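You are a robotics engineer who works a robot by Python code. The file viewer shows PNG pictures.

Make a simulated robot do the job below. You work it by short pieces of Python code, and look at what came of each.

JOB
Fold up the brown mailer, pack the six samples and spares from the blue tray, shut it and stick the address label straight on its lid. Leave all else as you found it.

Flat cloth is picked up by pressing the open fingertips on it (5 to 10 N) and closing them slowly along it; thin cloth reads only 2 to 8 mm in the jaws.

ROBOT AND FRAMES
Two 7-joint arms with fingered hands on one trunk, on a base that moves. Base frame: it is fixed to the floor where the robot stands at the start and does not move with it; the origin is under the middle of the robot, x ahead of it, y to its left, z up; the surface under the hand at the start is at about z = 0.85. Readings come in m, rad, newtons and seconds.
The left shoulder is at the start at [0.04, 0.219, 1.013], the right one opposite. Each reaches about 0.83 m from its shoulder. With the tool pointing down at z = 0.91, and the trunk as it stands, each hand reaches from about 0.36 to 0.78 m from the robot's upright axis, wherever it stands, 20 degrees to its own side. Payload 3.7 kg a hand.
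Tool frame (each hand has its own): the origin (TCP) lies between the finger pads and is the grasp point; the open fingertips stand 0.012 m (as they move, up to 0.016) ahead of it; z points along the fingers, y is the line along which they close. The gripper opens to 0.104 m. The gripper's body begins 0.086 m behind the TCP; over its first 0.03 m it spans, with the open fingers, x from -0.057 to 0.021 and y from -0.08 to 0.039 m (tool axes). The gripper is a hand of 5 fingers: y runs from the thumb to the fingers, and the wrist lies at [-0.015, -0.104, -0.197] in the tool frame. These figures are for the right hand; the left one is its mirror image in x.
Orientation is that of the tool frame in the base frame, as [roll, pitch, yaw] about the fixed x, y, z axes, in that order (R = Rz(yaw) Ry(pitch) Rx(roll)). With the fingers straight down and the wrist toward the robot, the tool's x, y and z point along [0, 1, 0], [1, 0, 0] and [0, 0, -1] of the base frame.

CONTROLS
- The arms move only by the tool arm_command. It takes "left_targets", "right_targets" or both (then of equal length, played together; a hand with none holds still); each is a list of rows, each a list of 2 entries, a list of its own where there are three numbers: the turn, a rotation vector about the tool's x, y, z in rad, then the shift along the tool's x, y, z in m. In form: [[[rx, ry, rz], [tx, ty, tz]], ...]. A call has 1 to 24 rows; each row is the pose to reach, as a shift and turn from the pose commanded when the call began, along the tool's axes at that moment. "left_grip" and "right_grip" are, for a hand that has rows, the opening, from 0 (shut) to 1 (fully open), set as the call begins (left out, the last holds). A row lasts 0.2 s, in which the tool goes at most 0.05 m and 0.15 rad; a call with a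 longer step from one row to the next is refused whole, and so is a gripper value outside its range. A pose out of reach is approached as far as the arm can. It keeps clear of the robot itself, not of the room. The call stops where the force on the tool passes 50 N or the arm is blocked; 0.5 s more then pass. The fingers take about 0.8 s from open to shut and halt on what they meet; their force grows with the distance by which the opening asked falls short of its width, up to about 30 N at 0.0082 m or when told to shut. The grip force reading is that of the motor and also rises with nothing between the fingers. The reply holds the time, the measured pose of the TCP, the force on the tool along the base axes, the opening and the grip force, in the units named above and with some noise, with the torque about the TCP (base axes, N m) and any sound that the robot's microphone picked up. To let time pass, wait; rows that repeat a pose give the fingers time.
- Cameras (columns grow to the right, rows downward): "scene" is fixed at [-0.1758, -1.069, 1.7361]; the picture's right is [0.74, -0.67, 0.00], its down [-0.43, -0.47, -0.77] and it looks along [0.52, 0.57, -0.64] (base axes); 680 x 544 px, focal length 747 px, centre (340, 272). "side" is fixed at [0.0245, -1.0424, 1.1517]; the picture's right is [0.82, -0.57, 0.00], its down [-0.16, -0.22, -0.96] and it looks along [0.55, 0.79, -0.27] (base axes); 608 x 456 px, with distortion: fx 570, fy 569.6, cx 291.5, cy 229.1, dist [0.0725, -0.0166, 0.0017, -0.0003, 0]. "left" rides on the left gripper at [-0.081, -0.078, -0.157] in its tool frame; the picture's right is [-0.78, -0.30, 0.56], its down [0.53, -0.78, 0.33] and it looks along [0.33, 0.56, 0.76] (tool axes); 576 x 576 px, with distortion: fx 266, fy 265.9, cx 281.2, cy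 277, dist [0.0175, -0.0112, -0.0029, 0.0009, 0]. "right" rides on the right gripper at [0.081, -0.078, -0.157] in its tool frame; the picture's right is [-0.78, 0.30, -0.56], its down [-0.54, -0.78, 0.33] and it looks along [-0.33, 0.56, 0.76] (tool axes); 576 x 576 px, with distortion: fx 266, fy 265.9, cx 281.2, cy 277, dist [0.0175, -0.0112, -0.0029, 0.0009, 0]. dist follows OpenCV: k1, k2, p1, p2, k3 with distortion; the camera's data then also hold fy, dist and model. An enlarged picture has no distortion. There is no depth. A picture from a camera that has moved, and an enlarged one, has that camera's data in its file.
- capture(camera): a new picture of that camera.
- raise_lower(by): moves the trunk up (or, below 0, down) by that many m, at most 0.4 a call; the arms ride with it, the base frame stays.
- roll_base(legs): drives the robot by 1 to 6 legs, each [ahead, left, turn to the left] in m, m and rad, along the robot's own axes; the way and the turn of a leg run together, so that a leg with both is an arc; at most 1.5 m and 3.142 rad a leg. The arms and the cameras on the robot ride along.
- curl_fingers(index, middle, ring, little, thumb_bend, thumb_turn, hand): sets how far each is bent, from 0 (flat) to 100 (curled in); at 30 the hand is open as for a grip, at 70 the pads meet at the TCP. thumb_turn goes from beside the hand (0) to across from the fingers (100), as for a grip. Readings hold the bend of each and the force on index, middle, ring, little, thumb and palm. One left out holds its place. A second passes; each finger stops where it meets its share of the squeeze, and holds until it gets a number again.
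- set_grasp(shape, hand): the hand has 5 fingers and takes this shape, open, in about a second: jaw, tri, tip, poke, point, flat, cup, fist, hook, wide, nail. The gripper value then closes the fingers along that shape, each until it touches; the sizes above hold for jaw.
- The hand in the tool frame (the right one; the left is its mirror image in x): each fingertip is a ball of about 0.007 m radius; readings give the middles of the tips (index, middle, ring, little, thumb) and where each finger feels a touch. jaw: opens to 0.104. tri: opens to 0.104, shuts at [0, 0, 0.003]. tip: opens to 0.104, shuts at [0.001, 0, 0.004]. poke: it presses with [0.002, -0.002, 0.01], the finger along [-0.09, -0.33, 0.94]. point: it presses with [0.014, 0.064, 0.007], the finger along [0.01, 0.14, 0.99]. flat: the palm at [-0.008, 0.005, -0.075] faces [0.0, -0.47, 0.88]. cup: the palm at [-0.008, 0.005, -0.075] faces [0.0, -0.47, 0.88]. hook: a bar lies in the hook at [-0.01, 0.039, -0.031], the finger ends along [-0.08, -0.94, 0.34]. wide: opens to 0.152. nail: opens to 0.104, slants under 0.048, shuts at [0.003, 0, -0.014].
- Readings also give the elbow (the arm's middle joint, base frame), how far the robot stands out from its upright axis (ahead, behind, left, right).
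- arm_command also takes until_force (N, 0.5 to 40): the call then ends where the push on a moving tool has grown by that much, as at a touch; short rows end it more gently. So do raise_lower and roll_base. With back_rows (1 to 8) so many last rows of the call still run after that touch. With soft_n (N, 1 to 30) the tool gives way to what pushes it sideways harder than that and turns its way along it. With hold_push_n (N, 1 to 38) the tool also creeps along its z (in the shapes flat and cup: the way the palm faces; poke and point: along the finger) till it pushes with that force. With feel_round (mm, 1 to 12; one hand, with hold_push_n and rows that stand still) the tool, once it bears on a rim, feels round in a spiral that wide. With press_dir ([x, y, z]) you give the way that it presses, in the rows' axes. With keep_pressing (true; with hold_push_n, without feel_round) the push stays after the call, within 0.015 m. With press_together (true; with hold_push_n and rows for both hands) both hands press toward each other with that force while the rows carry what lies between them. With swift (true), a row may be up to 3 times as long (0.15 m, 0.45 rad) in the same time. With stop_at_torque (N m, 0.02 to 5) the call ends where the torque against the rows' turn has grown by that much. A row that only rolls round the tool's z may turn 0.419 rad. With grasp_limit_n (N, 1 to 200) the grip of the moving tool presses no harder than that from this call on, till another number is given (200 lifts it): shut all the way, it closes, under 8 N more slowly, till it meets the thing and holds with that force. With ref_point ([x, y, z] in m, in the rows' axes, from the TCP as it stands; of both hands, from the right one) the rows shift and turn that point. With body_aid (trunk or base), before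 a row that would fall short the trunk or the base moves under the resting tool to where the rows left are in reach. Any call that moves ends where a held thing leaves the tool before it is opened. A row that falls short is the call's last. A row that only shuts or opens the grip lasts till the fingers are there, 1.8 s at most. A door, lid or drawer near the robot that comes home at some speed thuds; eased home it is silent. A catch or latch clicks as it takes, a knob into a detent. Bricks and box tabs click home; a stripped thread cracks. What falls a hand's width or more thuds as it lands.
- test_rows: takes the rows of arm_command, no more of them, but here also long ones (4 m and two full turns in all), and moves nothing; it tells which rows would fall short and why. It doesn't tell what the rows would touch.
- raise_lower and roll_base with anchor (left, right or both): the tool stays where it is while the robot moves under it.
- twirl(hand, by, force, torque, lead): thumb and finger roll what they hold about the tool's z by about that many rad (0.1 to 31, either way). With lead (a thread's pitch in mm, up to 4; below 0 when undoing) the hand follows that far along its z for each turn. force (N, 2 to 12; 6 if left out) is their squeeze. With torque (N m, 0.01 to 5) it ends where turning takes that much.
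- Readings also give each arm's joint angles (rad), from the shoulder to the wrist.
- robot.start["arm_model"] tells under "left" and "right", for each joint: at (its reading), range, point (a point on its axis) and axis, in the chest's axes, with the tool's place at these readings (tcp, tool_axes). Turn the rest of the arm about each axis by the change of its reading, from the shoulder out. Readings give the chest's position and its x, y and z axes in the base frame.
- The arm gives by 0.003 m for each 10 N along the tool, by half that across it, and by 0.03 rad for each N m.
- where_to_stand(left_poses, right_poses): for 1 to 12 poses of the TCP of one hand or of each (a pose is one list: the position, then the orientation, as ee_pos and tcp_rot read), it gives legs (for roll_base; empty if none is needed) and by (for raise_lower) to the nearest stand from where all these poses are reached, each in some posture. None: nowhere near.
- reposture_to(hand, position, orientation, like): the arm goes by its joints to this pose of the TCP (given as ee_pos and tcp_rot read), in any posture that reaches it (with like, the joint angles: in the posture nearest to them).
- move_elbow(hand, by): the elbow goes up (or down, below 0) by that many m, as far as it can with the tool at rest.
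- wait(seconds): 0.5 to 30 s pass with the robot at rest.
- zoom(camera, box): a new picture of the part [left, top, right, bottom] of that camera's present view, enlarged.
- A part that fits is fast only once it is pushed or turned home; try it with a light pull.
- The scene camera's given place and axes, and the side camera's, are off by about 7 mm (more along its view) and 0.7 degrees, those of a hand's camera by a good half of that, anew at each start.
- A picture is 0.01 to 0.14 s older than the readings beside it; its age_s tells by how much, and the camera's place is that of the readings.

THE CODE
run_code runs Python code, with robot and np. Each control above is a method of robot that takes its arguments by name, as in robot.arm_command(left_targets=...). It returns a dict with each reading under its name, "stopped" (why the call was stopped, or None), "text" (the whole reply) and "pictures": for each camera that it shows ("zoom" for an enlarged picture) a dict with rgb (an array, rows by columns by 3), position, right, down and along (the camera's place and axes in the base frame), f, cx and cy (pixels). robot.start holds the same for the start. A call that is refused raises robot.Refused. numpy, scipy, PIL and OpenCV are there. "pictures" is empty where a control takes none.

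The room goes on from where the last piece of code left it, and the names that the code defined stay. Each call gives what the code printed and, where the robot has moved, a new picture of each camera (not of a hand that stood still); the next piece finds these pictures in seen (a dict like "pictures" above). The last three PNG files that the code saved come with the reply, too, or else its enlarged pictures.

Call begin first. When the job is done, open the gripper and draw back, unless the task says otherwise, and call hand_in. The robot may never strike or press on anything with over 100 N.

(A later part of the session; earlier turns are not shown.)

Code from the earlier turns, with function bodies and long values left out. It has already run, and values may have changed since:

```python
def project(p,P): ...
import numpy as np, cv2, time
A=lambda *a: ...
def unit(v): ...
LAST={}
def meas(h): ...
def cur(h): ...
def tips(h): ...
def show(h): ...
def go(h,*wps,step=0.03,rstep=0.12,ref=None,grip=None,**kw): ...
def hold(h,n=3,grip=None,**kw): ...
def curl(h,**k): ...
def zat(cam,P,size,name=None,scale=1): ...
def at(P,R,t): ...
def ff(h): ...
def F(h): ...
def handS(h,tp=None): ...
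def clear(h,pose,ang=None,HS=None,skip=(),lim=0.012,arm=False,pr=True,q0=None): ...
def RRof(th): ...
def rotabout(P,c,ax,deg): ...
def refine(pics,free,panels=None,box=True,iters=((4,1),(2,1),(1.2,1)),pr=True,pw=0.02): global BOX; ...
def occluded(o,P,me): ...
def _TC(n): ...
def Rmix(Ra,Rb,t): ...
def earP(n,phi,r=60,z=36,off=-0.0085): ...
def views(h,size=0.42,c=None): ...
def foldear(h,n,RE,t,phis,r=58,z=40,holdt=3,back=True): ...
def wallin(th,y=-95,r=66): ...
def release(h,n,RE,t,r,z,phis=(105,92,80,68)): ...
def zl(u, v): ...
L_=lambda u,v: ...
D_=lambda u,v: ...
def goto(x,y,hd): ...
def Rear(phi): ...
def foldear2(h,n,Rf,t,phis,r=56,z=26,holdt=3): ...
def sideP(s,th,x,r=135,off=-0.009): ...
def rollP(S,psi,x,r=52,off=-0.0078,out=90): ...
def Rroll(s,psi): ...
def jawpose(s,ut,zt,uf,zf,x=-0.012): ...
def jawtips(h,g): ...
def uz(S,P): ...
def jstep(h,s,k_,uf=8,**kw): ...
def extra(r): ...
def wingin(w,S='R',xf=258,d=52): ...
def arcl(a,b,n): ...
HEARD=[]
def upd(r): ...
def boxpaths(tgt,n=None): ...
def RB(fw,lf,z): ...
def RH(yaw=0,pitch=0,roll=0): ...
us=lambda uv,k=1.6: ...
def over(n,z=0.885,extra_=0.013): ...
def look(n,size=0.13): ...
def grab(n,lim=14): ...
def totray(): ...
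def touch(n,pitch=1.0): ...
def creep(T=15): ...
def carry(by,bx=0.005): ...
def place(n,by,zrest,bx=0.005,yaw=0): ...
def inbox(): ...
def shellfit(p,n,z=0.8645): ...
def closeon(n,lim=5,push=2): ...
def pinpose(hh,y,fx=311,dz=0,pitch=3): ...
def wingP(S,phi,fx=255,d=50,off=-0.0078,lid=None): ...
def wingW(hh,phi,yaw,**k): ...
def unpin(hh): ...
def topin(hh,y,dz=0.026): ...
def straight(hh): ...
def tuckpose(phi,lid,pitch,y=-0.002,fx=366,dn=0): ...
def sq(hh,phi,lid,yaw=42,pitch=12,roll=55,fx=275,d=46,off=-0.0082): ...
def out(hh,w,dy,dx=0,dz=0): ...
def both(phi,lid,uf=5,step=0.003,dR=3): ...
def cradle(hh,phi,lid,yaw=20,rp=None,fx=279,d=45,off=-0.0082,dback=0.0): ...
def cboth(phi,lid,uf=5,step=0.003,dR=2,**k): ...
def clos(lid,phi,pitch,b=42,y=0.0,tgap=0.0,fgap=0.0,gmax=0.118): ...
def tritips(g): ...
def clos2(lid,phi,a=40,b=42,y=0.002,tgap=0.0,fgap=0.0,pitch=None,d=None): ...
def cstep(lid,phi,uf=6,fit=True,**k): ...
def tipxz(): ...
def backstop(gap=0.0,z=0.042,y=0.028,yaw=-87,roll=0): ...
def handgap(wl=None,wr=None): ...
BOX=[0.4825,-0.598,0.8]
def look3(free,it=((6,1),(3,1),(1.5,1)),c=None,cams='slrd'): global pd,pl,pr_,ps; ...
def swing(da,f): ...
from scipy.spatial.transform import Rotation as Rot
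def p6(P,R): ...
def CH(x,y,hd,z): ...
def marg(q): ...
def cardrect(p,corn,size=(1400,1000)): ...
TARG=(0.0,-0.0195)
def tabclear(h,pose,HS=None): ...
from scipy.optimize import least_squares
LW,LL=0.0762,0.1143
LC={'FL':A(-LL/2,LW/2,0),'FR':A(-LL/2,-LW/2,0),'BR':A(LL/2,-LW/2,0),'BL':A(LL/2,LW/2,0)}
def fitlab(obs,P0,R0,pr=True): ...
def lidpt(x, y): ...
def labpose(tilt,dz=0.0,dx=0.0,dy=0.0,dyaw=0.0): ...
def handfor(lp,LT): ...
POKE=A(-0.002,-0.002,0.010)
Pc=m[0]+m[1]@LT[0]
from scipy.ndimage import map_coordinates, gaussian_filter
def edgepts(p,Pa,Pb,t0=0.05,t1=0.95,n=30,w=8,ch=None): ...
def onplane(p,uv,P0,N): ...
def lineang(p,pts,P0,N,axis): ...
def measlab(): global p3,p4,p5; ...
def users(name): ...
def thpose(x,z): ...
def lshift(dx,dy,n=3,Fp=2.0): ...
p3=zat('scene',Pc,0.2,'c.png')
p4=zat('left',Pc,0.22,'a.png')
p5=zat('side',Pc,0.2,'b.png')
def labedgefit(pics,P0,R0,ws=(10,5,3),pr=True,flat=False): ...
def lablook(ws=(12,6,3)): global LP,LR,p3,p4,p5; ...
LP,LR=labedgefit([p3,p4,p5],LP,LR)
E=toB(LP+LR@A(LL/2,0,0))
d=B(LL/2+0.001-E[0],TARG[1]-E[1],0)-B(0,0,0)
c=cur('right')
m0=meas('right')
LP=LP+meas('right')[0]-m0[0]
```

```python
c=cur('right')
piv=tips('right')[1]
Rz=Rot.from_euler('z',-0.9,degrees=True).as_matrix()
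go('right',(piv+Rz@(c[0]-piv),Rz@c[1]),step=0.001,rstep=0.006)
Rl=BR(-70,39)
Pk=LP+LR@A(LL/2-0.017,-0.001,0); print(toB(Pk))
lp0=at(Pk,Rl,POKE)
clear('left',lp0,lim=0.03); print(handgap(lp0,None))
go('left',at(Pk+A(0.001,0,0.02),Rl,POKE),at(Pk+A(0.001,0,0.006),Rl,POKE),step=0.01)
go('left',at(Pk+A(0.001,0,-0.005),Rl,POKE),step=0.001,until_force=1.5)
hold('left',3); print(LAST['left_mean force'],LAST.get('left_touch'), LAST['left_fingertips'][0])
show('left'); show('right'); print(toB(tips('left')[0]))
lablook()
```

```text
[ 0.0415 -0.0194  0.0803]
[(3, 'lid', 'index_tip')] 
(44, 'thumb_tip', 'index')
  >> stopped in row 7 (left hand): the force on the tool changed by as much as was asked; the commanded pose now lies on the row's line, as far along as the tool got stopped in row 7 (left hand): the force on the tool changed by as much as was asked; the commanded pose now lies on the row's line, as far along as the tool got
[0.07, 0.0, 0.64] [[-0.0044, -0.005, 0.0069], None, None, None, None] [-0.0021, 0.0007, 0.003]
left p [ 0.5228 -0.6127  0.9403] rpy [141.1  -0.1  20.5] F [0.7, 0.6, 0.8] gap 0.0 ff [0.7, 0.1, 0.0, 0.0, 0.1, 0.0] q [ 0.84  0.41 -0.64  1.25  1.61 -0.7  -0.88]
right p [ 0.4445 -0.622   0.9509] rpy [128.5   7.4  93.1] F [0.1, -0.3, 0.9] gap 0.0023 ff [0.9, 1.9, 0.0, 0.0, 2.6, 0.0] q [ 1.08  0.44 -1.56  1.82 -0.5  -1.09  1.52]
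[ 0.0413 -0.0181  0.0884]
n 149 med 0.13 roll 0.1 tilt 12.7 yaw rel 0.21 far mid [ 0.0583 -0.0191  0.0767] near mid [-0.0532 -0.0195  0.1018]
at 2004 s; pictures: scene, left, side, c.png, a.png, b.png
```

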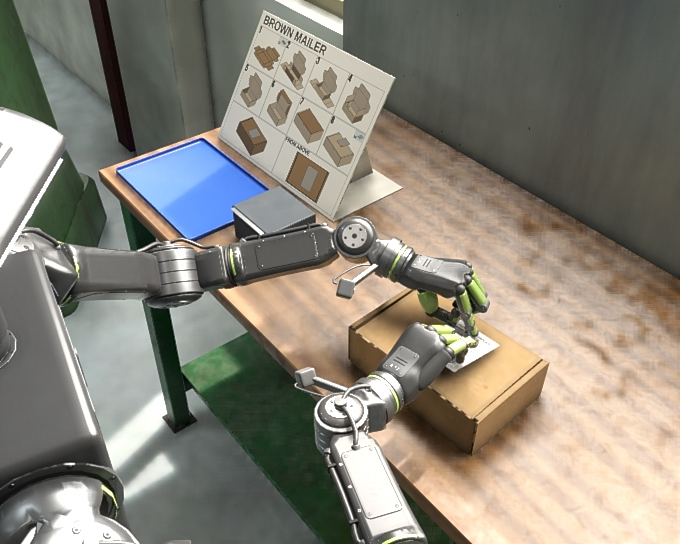

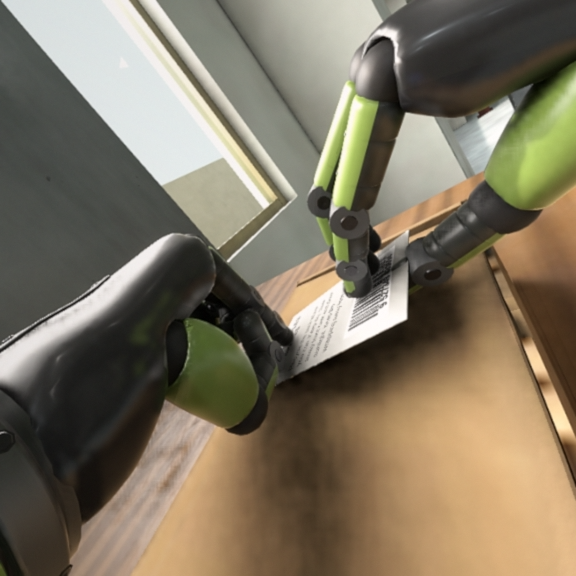

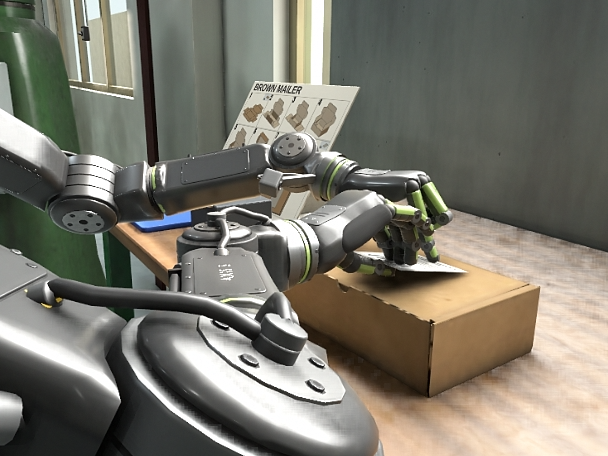

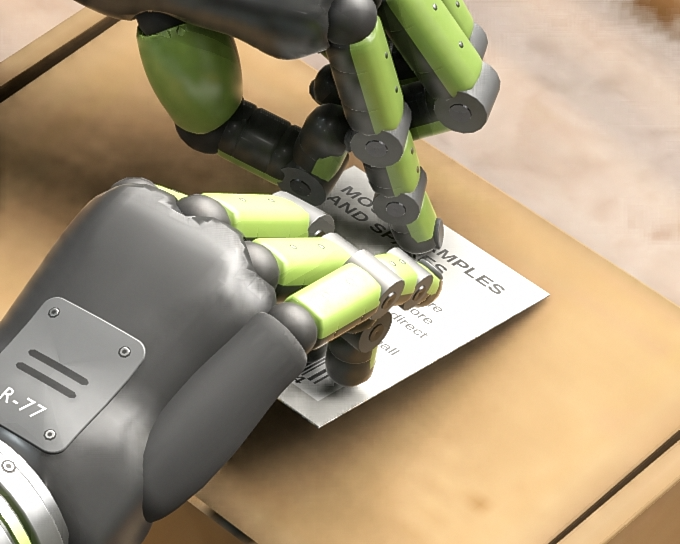

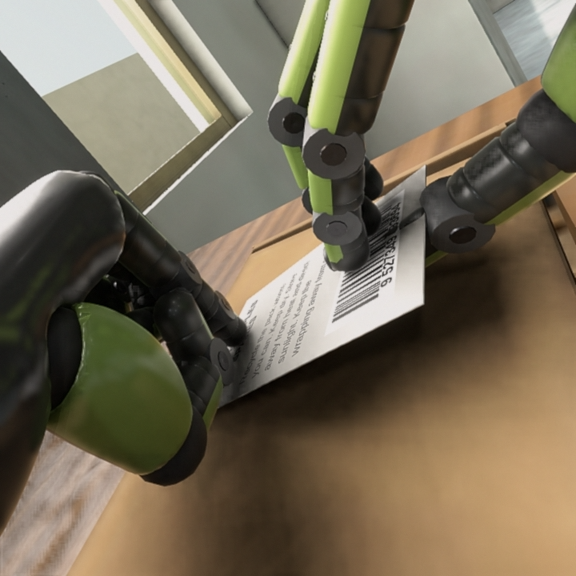

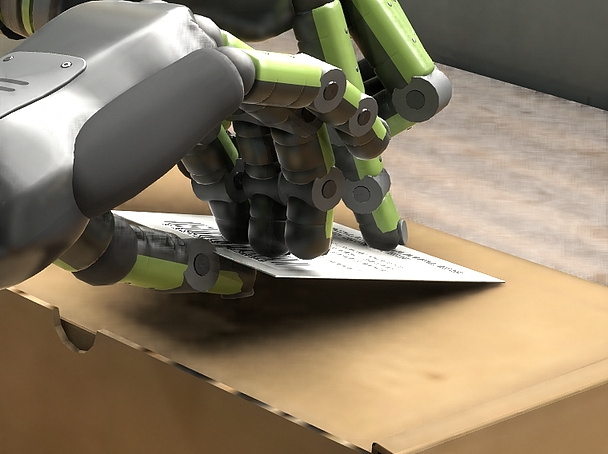

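```python
pdv=list(map(float,cur('left')[1].T@unit(A(-0.05,0,-1))))
hold('left',4,hold_push_n=2.5,keep_pressing=True,press_dir=pdv)
print(ff('left'), LAST['left_fingertips'][0], meas('left')[0])
hold('right',1,grasp_limit_n=200)
print(ff('left'), LAST['left_fingertips'][0], meas('left')[0])
curl('right',index=54,middle=54,ring=54,little=45)
print(ff('left'), LAST['left_fingertips'][0], meas('left')[0], 'still pressing' in LAST['text'])
show('right'); print(toB(tips('right')[4]), toB(tips('left')[0]))
lablook()
```

```text
[2.4, 0.0, 0.1, 0.0, 0.0, 0.1] [-0.0027, 0.0024, 0.0035] [ 0.5221 -0.6117  0.9385]
[3.1, 0.1, 0.1, 0.0, 0.0, 0.0] [-0.0022, 0.0004, 0.0034] [ 0.5223 -0.612   0.9388]
[3.3, 0.1, 0.0, 0.0, 0.0, 0.0] [-0.0022, -0.0002, 0.0037] [ 0.5224 -0.6122  0.9389] True
right p [ 0.4444 -0.6219  0.9501] rpy [128.6   7.5  92.9] F [-0.3, 0.0, -0.3] gap 0.021 ff [0.0, 0.0, 0.0, 0.0, 0.7, 0.0] q [ 1.08  0.44 -1.56  1.82 -0.49 -1.09  1.52]
[-0.0389 -0.0242  0.0902] [ 0.0408 -0.0174  0.0859]
n 158 med 0.32 roll 0.3 tilt 12.3 yaw rel 0.52 far mid [ 0.0581 -0.0172  0.0765] near mid [-0.0535 -0.0182  0.1008]
at 2007 s; pictures: scene, right, side, c.png, a.png, b.png
```

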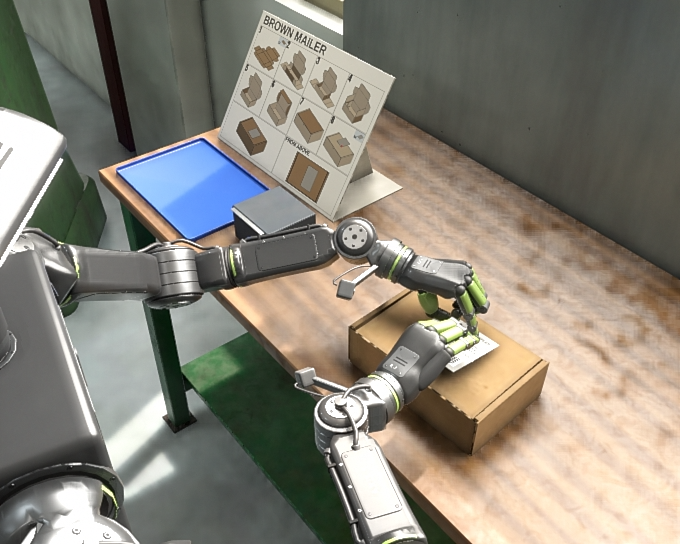

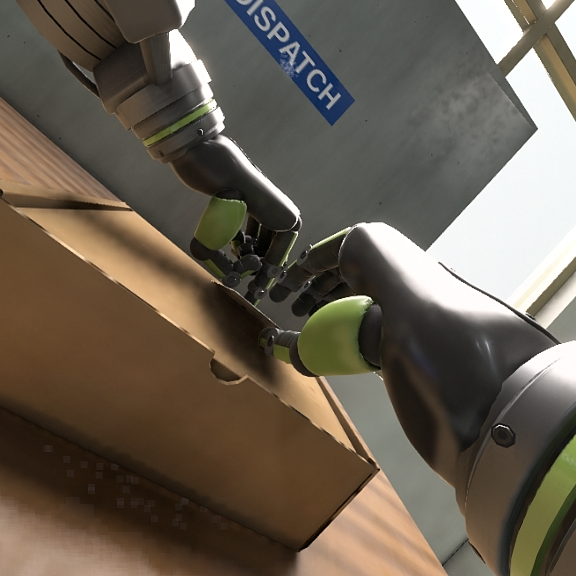

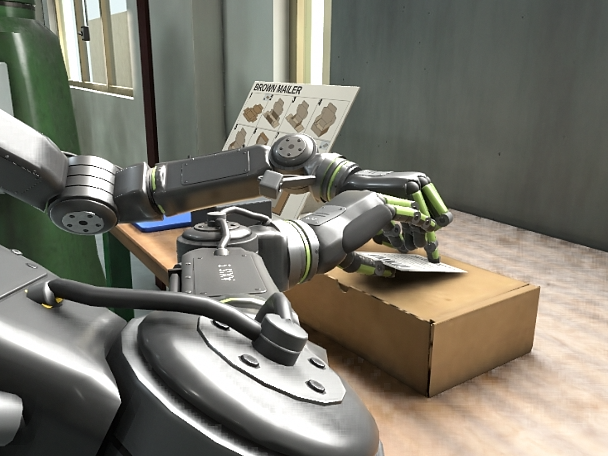

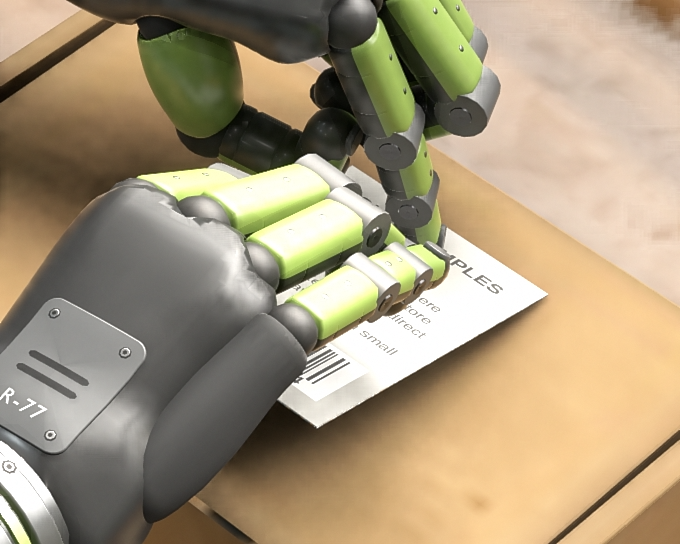

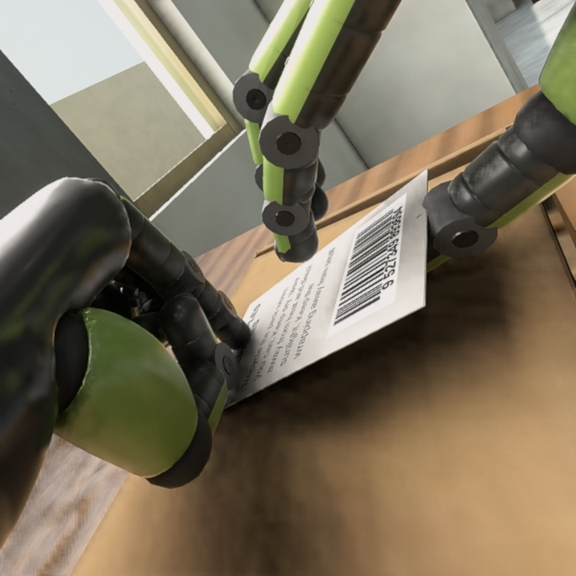

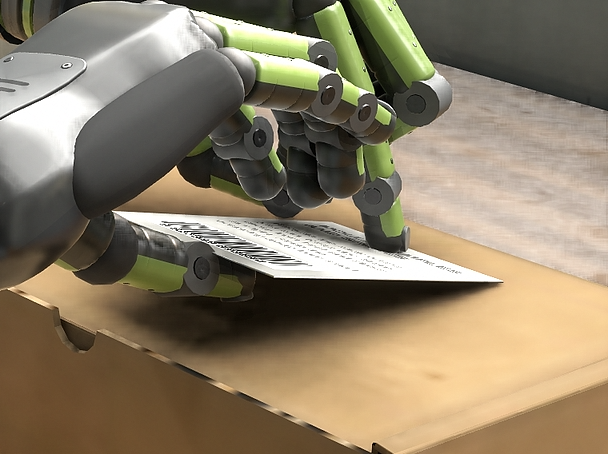

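```python
c=cur('right'); m=meas('right'); HSr=handS('right')
dd=lambda x,z: B(x,0,z)-B(0,0,0)
steps=[(-0.008,0.002),(-0.016,0.0045),(-0.024,0.0045),(-0.034,0.0045),(-0.05,0.008)]
for s_ in steps: clear('right',(m[0]+dd(*s_),m[1]),HS=HSr,lim=0.012)
go('right',*[(c[0]+dd(*s_),c[1]) for s_ in steps[:4]],step=0.0018,until_force=4)
print(ff('left'), LAST['left_fingertips'][0], meas('left')[0], 'still pressing' in LAST['text'])
show('right'); print(toB(tips('right')[4]), toB(tips('left')[0]))
E=LP+LR@A(LL/2,0,0)
LR=Rot.from_euler('xyz',[0,-3,BOX[2]],degrees=True).as_matrix(); LP=E-LR@A(LL/2,0,0)
lablook((20,10,5,3))
```

```text
[(3, 'front', 'thumb'), (5, 'lid', 'thumb'), (7, 'tuck', 'thumb')] 
[(2, 'front', 'thumb'), (8, 'lid', 'thumb'), (10, 'tuck', 'thumb')] 
[(3, 'front', 'thumb'), (11, 'lid', 'thumb')] 
[(6, 'front', 'thumb_tip')] 
[] 
[0.1, 0.1, 0.0, 0.0, 0.0, 0.0] [-0.0016, -0.0009, 0.0027] [ 0.5228 -0.6123  0.9366] True
right p [ 0.4102 -0.6238  0.9534] rpy [128.6   7.5  92.9] F [0.1, 0.3, 0.3] gap 0.0216 ff [0.0, 0.1, 0.0, 0.0, 0.1, 0.0] q [ 1.05  0.49 -1.56  1.96 -0.51 -1.17  1.48]
[-0.0731 -0.0257  0.0935] [ 0.0413 -0.0162  0.0839]
n 192 med 0.19 roll 0.3 tilt -1.4 yaw rel -0.75 far mid [ 0.0547 -0.0144  0.076 ] near mid [-0.0595 -0.0129  0.0731]
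at 2012 s; pictures: scene, right, side, c.png, a.png, b.png
```

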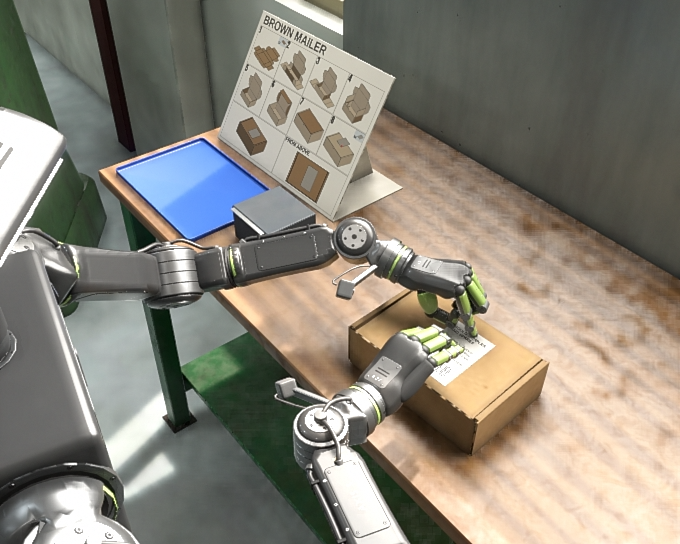

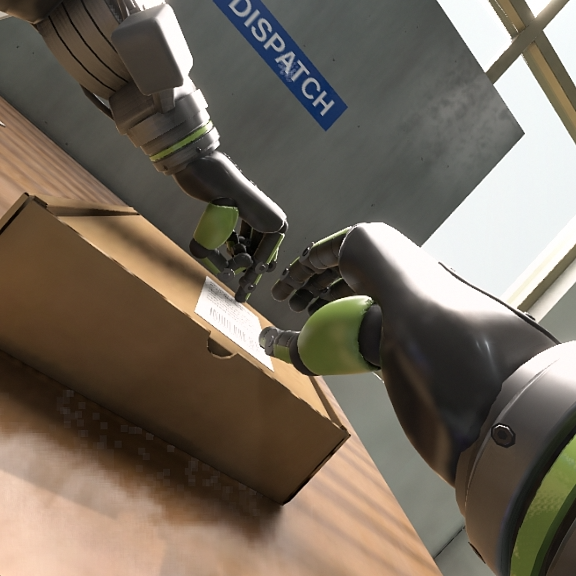

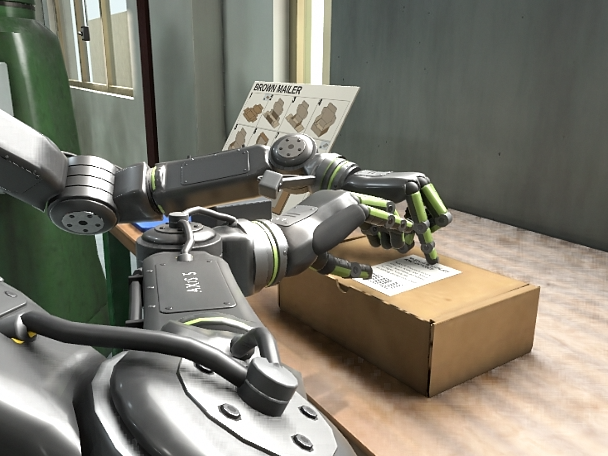

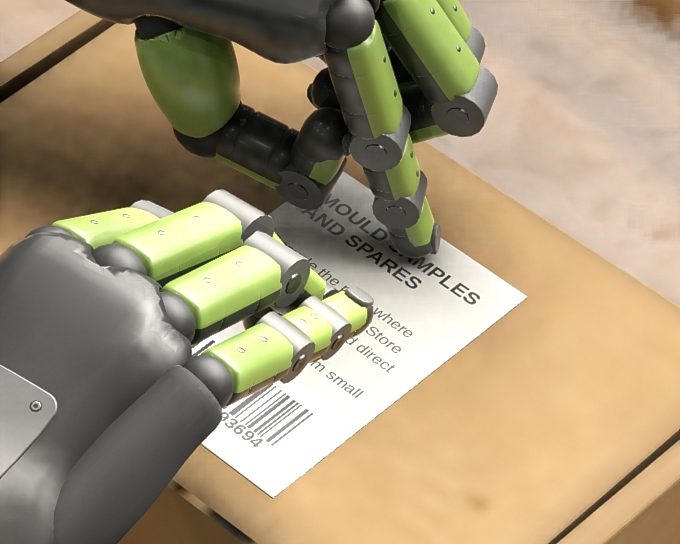

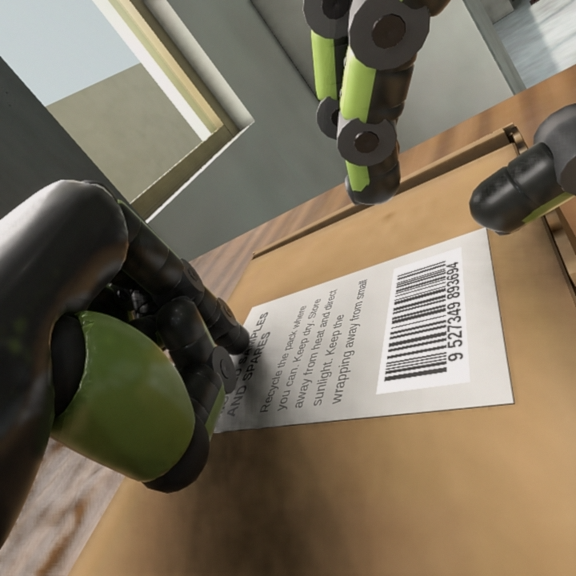

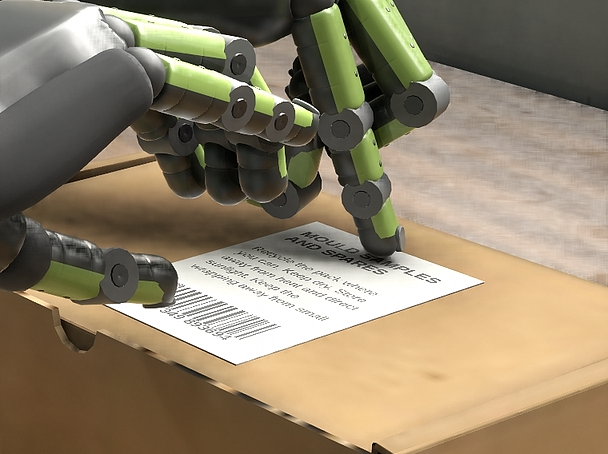

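```python
go('left',(meas('left')[0]+A(0,0,0.015),Rl),step=0.008)
c=cur('right')
go('right',(c[0]+dd(-0.03,0.02),c[1]),(c[0]+dd(-0.07,0.06)+A(0,-0.05,0),c[1]),step=0.02)
Pk=LP.copy()
go('left',at(Pk+A(0,0.0,0.02),Rl,POKE),at(Pk+A(0,0,0.006),Rl,POKE),step=0.015)
lablook()
print(toB(LP))
```

```text
n 194 med 0.11 roll 0.0 tilt -1.4 yaw rel -0.72 far mid [ 0.0537 -0.015   0.0765] near mid [-0.0605 -0.0135  0.0736]
[-0.0034 -0.0142  0.0751]
at 2016 s; pictures: scene, right, left, side, c.png, a.png, b.png
```

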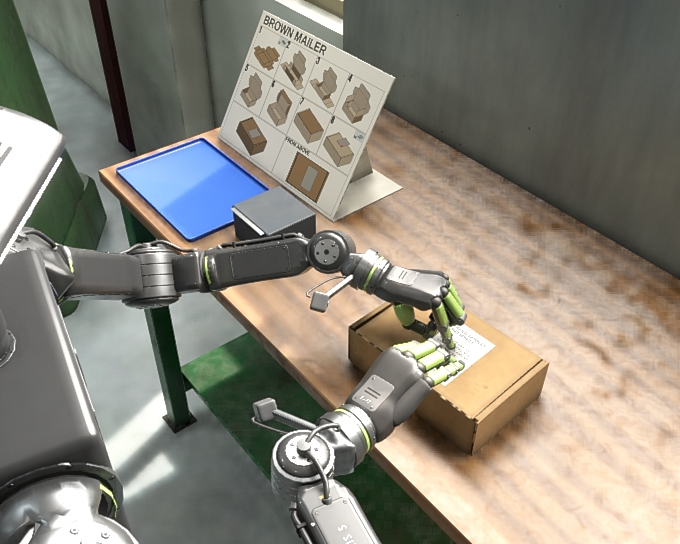

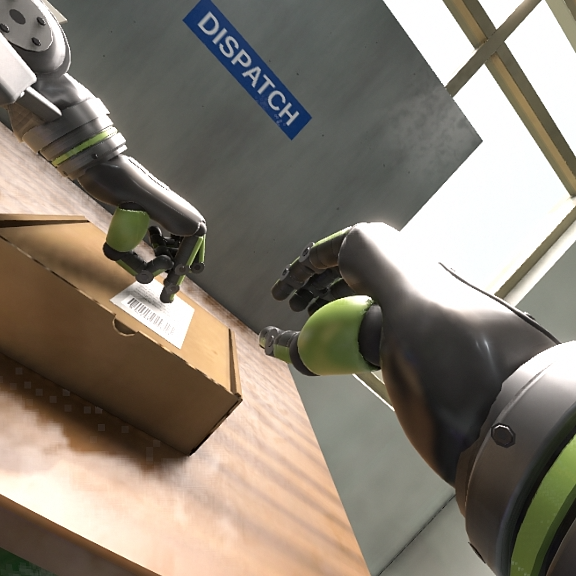

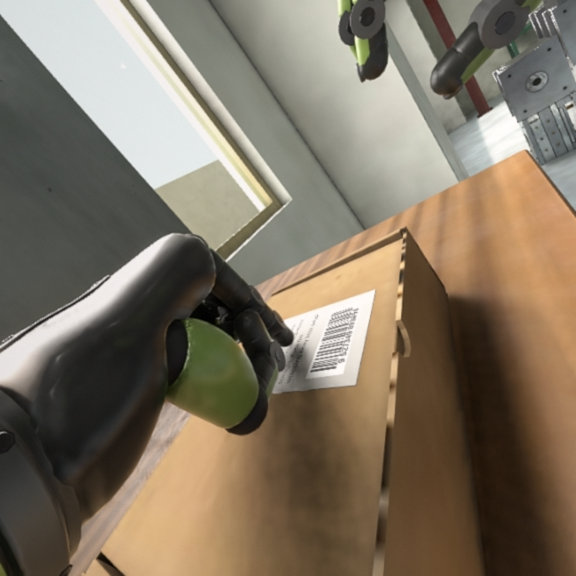

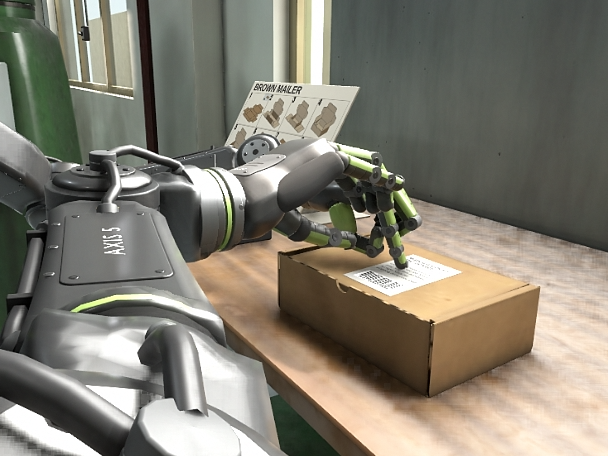

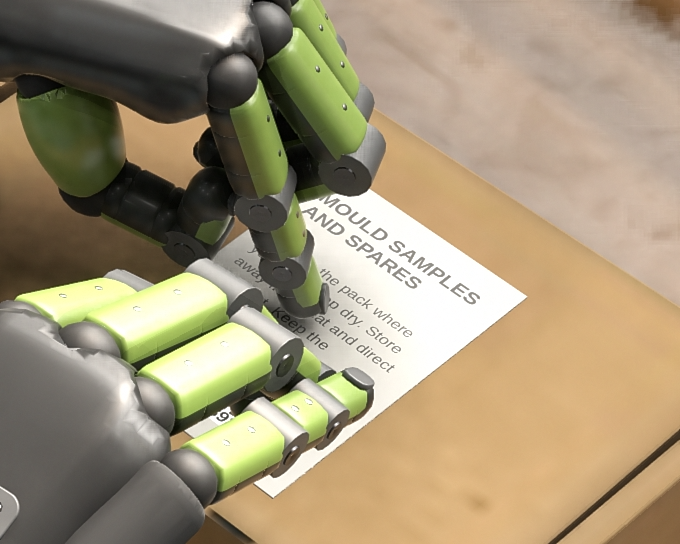

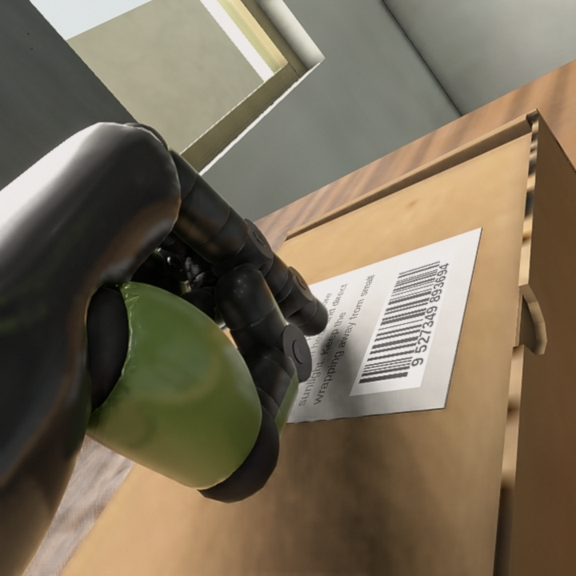

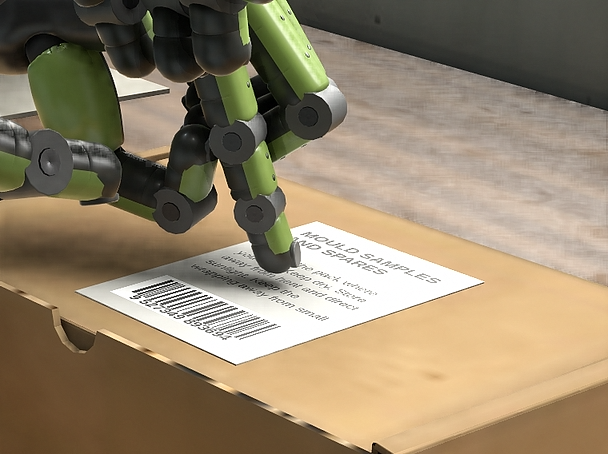

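```python
LP0=LP.copy()
go('left',at(Pk+A(0,0,-0.005),Rl,POKE),step=0.0007,until_force=0.9)
hold('left',2)
print(ff('left'),LAST.get('left_mean force'),toB(tips('left')[0]))
for k in range(4):
    if ff('left')[0]>=0.5: break
    c=cur('left'); go('left',(c[0]+A(0,0,-0.0004),c[1])); print(ff('left'))
c=cur('left')
d=B(0.003,-0.0055,0)-B(0,0,0)
for i in (1,2,3):
    go('left',(c[0]+d*i/3,c[1]),step=0.001)
    print(ff('left'),F('left'),toB(tips('left')[0]))
lablook((16,8,4,3)); print(toB(LP), LP-LP0)
```

```text
>> stopped in row 11 (left hand): the force on the tool changed by as much as was asked; the commanded pose now lies on the row's line, as far along as the tool got stopped in row 11 (left hand): the force on the tool changed by as much as was asked; the commanded pose now lies on the row's line, as far along as the tool got
[0.6, 0.0, 0.0, 0.1, 0.0, 0.0] [-0.58, 0.3, 0.55] [-0.0029 -0.0119  0.0838]
[0.9, 0.0, 0.0, 0.1, 0.0, 0.0] [0.4 0.2 0.6] [-0.0023 -0.0133  0.0823]
[1.1, 0.0, 0.0, 0.0, 0.0, 0.0] [-0.5  0.8  0.9] [-0.0016 -0.0145  0.0811]
[0.6, 0.1, 0.0, 0.1, 0.1, 0.0] [-0.1 -0.4  0.6] [-0.0003 -0.0189  0.0823]
n 178 med 0.16 roll -0.0 tilt -1.5 yaw rel -0.58 far mid [ 0.0528 -0.0154  0.077 ] near mid [-0.0615 -0.0142  0.0741]
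[-0.0043 -0.0148  0.0756] [-0.0009 -0.0006  0.0005]
at 2022 s; pictures: scene, left, side, c.png, a.png, b.png
```

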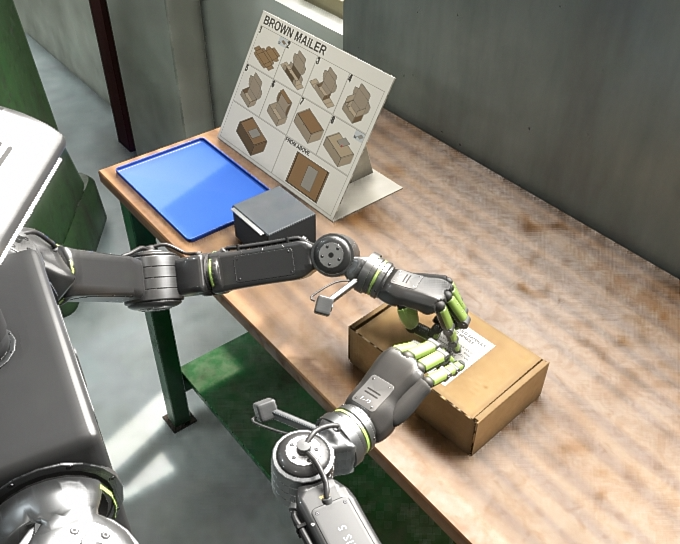

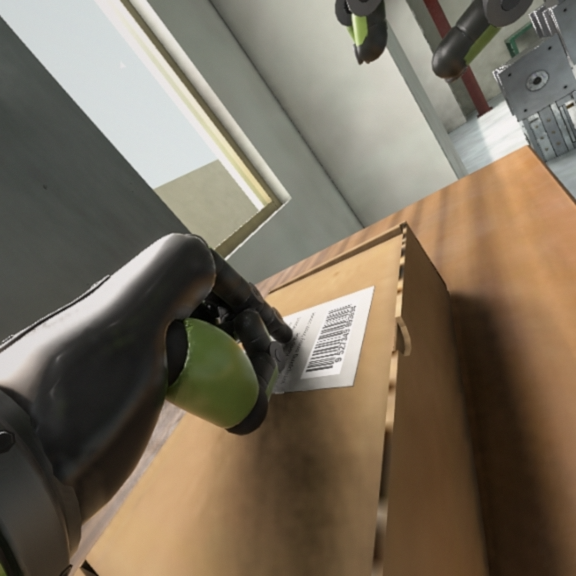

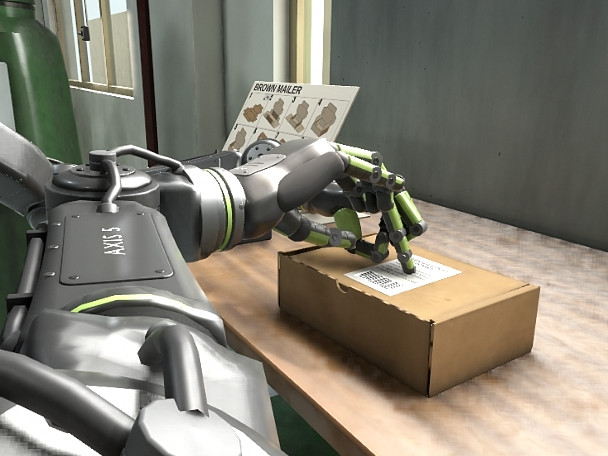

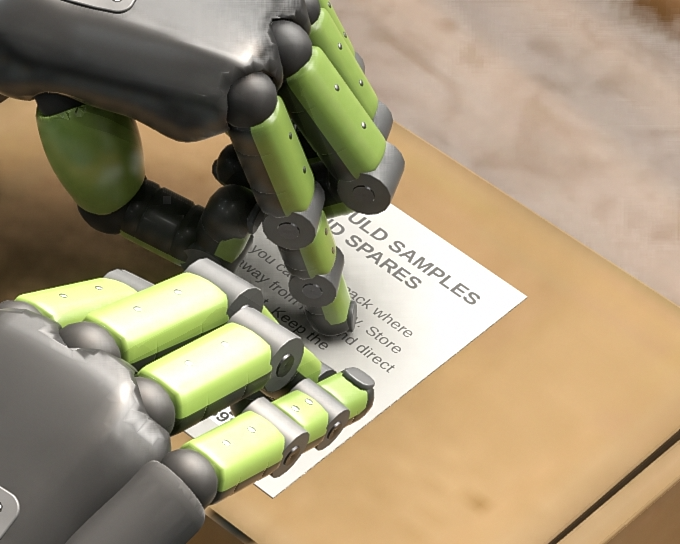

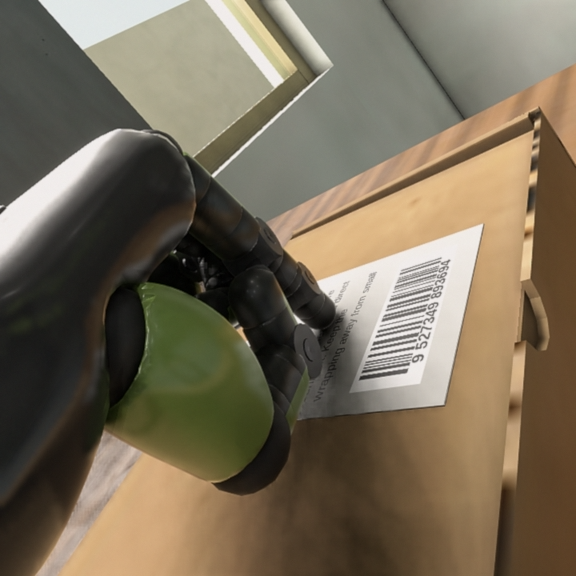

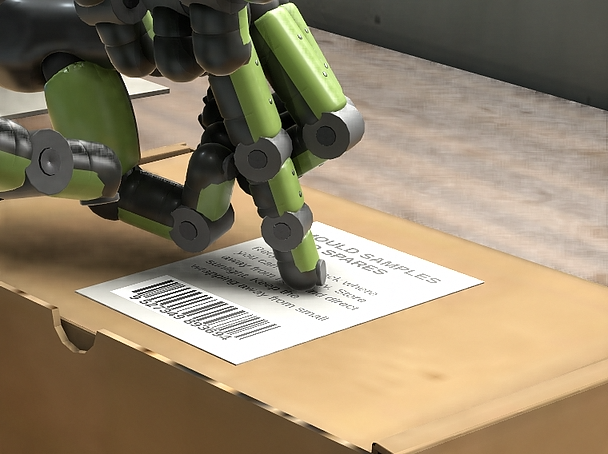

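```python
c=cur('left')
go('left',(c[0]+A(0,0,0.008),c[1]),step=0.004)
Rl=BR(-70,33)
Pk=LP0.copy()
go('left',at(Pk+A(0,0,0.006),Rl,POKE),step=0.005)
go('left',at(Pk+A(0,0,-0.005),Rl,POKE),step=0.001,until_force=1.5,quiet=True)
for k in range(9):
    hold('left',2)
    fm=LAST['left_mean force']
    print(fm, ff('left')[0], toB(tips('left')[0]), LAST['left_fingertips'][0])
    if fm[2]>8: break
    c=cur('left'); go('left',(c[0]+A(0,0,-0.001),c[1]))
hold('left',5)
lablook(); print(toB(LP))
```

```text
[-0.29, -0.41, 1.4] 1.1 [-0.0032 -0.0132  0.0816] [-0.0014, 0.0007, 0.0032]
[0.3, -0.99, 3.35] 3.4 [-0.0057 -0.0126  0.0812] [-0.0028, -0.0006, 0.0028]
[0.65, -1.38, 4.56] 5.1 [-0.0053 -0.0095  0.0833] [-0.0026, -0.0035, 0.0009]
[-2.2, 0.56, 7.27] 7.9 [-0.0078 -0.0061  0.0814] [-0.0026, -0.0068, 0.0006]
[-2.75, 1.47, 8.95] 7.6 [-0.0064 -0.0081  0.0791] [-0.0025, -0.0037, 0.0016]
n 186 med 0.17 roll 0.2 tilt -1.6 yaw rel -0.72 far mid [ 0.0534 -0.0148  0.0765] near mid [-0.0608 -0.0133  0.0732]
[-0.0037 -0.0141  0.0749]
at 2034 s; pictures: scene, left, side, c.png, a.png, b.png
```

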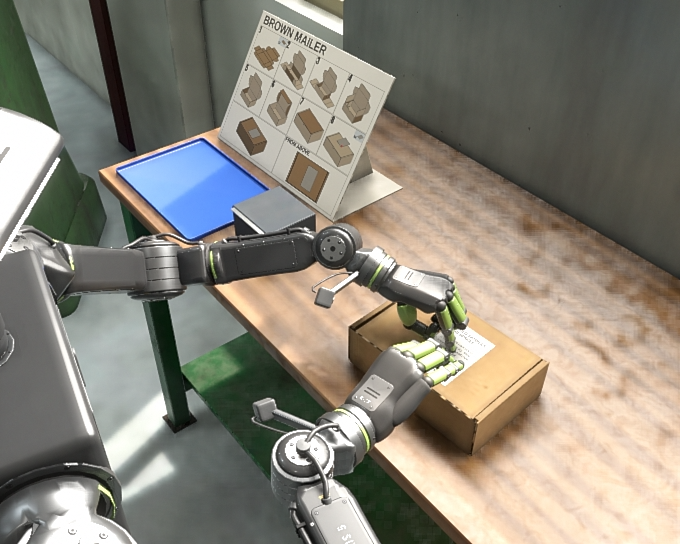

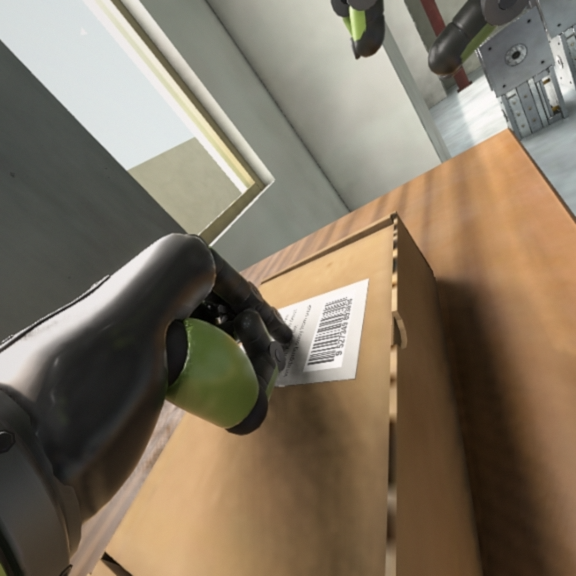

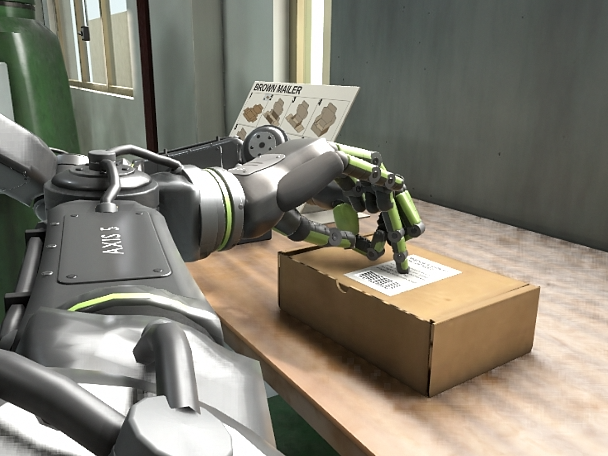

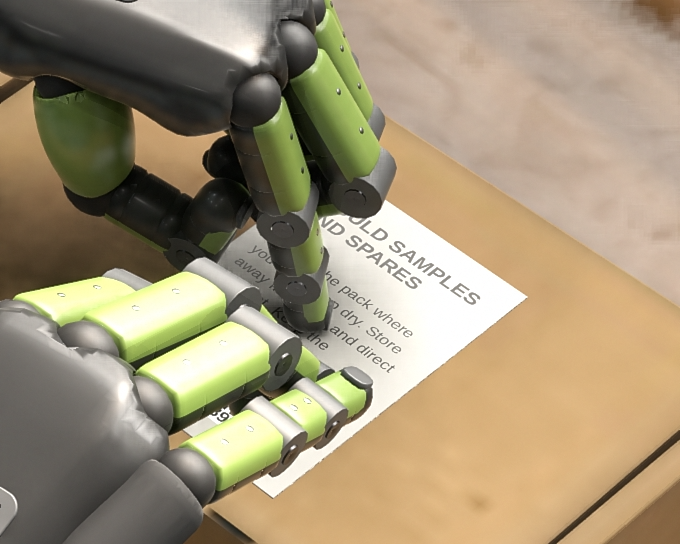

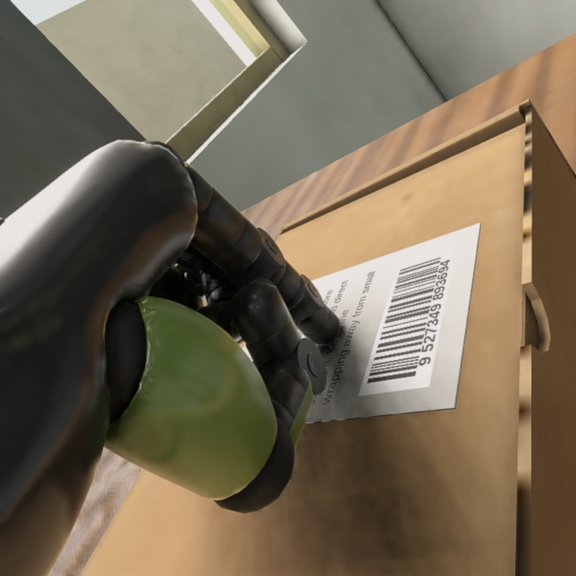

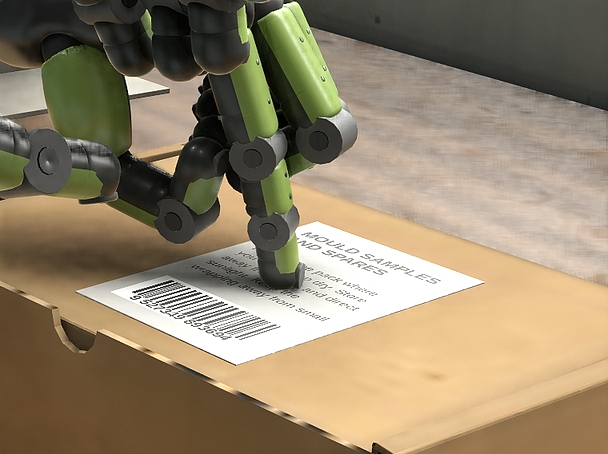

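```python
c=cur('left')
go('left',(meas('left')[0]+A(0,0,0.015),Rl),step=0.005)
c=cur('right')
go('right',(c[0]+A(-0.04,-0.10,0.05),c[1]),step=0.03)
Rl=BR(-70,36)
for (u,v) in [(0.045,0.024),(0.045,-0.027),(0.0,-0.027),(-0.045,-0.027),(-0.045,0.024),(0.0,0.024)]:
    Pk=LP+LR@A(u,v,0)
    clear('left',at(Pk+A(0,0,-0.003),Rl,POKE),lim=0.006,skip=('lid',),pr=False)
    go('left',at(Pk+A(0,0,0.012),Rl,POKE),at(Pk+A(0,0,0.004),Rl,POKE),step=0.015)
    go('left',at(Pk+A(0,0,-0.008),Rl,POKE),step=0.0012,until_force=5.5,quiet=True)
    hold('left',4)
    print((u,v),LAST['left_mean force'], ff('left'), toB(tips('left')[0]))
    go('left',at(Pk+A(0,0,0.012),Rl,POKE),step=0.006)
go('left',at(LP+A(0,0.04,0.07),Rl,POKE),step=0.02)
lablook(); print(toB(LP)); print(HEARD[-3:])
```

```text
(0.045, 0.024) [-0.13, 0.12, 2.64] [2.8, 0.1, 0.0, 0.1, 0.0, 0.1] [0.0402 0.0129 0.0826]
(0.045, -0.027) [0.07, -0.01, 2.75] [2.7, 0.0, 0.1, 0.0, 0.1, 0.0] [ 0.0407 -0.0421  0.0819]
(0.0, -0.027) [0.23, -0.55, 3.1] [2.7, 0.0, 0.1, 0.1, 0.0, 0.0] [-0.0045 -0.0395  0.0809]
(-0.045, -0.027) [0.1, -0.16, 2.34] [2.4, 0.0, 0.1, 0.0, 0.0, 0.0] [-0.0495 -0.0398  0.08  ]
(-0.045, 0.024) [0.65, -0.95, 3.3] [3.2, 0.0, 0.1, 0.1, 0.1, 0.1] [-0.0514  0.0148  0.0797]
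(0.0, 0.024) [0.19, 0.54, 2.0] [2.1, 0.0, 0.0, 0.0, 0.0, 0.0] [-0.0041  0.0111  0.0821]
n 277 med 0.13 roll 0.0 tilt -1.5 yaw rel -0.77 far mid [ 0.0534 -0.0154  0.0767] near mid [-0.0608 -0.0139  0.0738]
[-0.0037 -0.0146  0.0753]
[(1018.2, 'click, click')]
at 2074 s; pictures: scene, right, left, side, c.png, a.png, b.png
```

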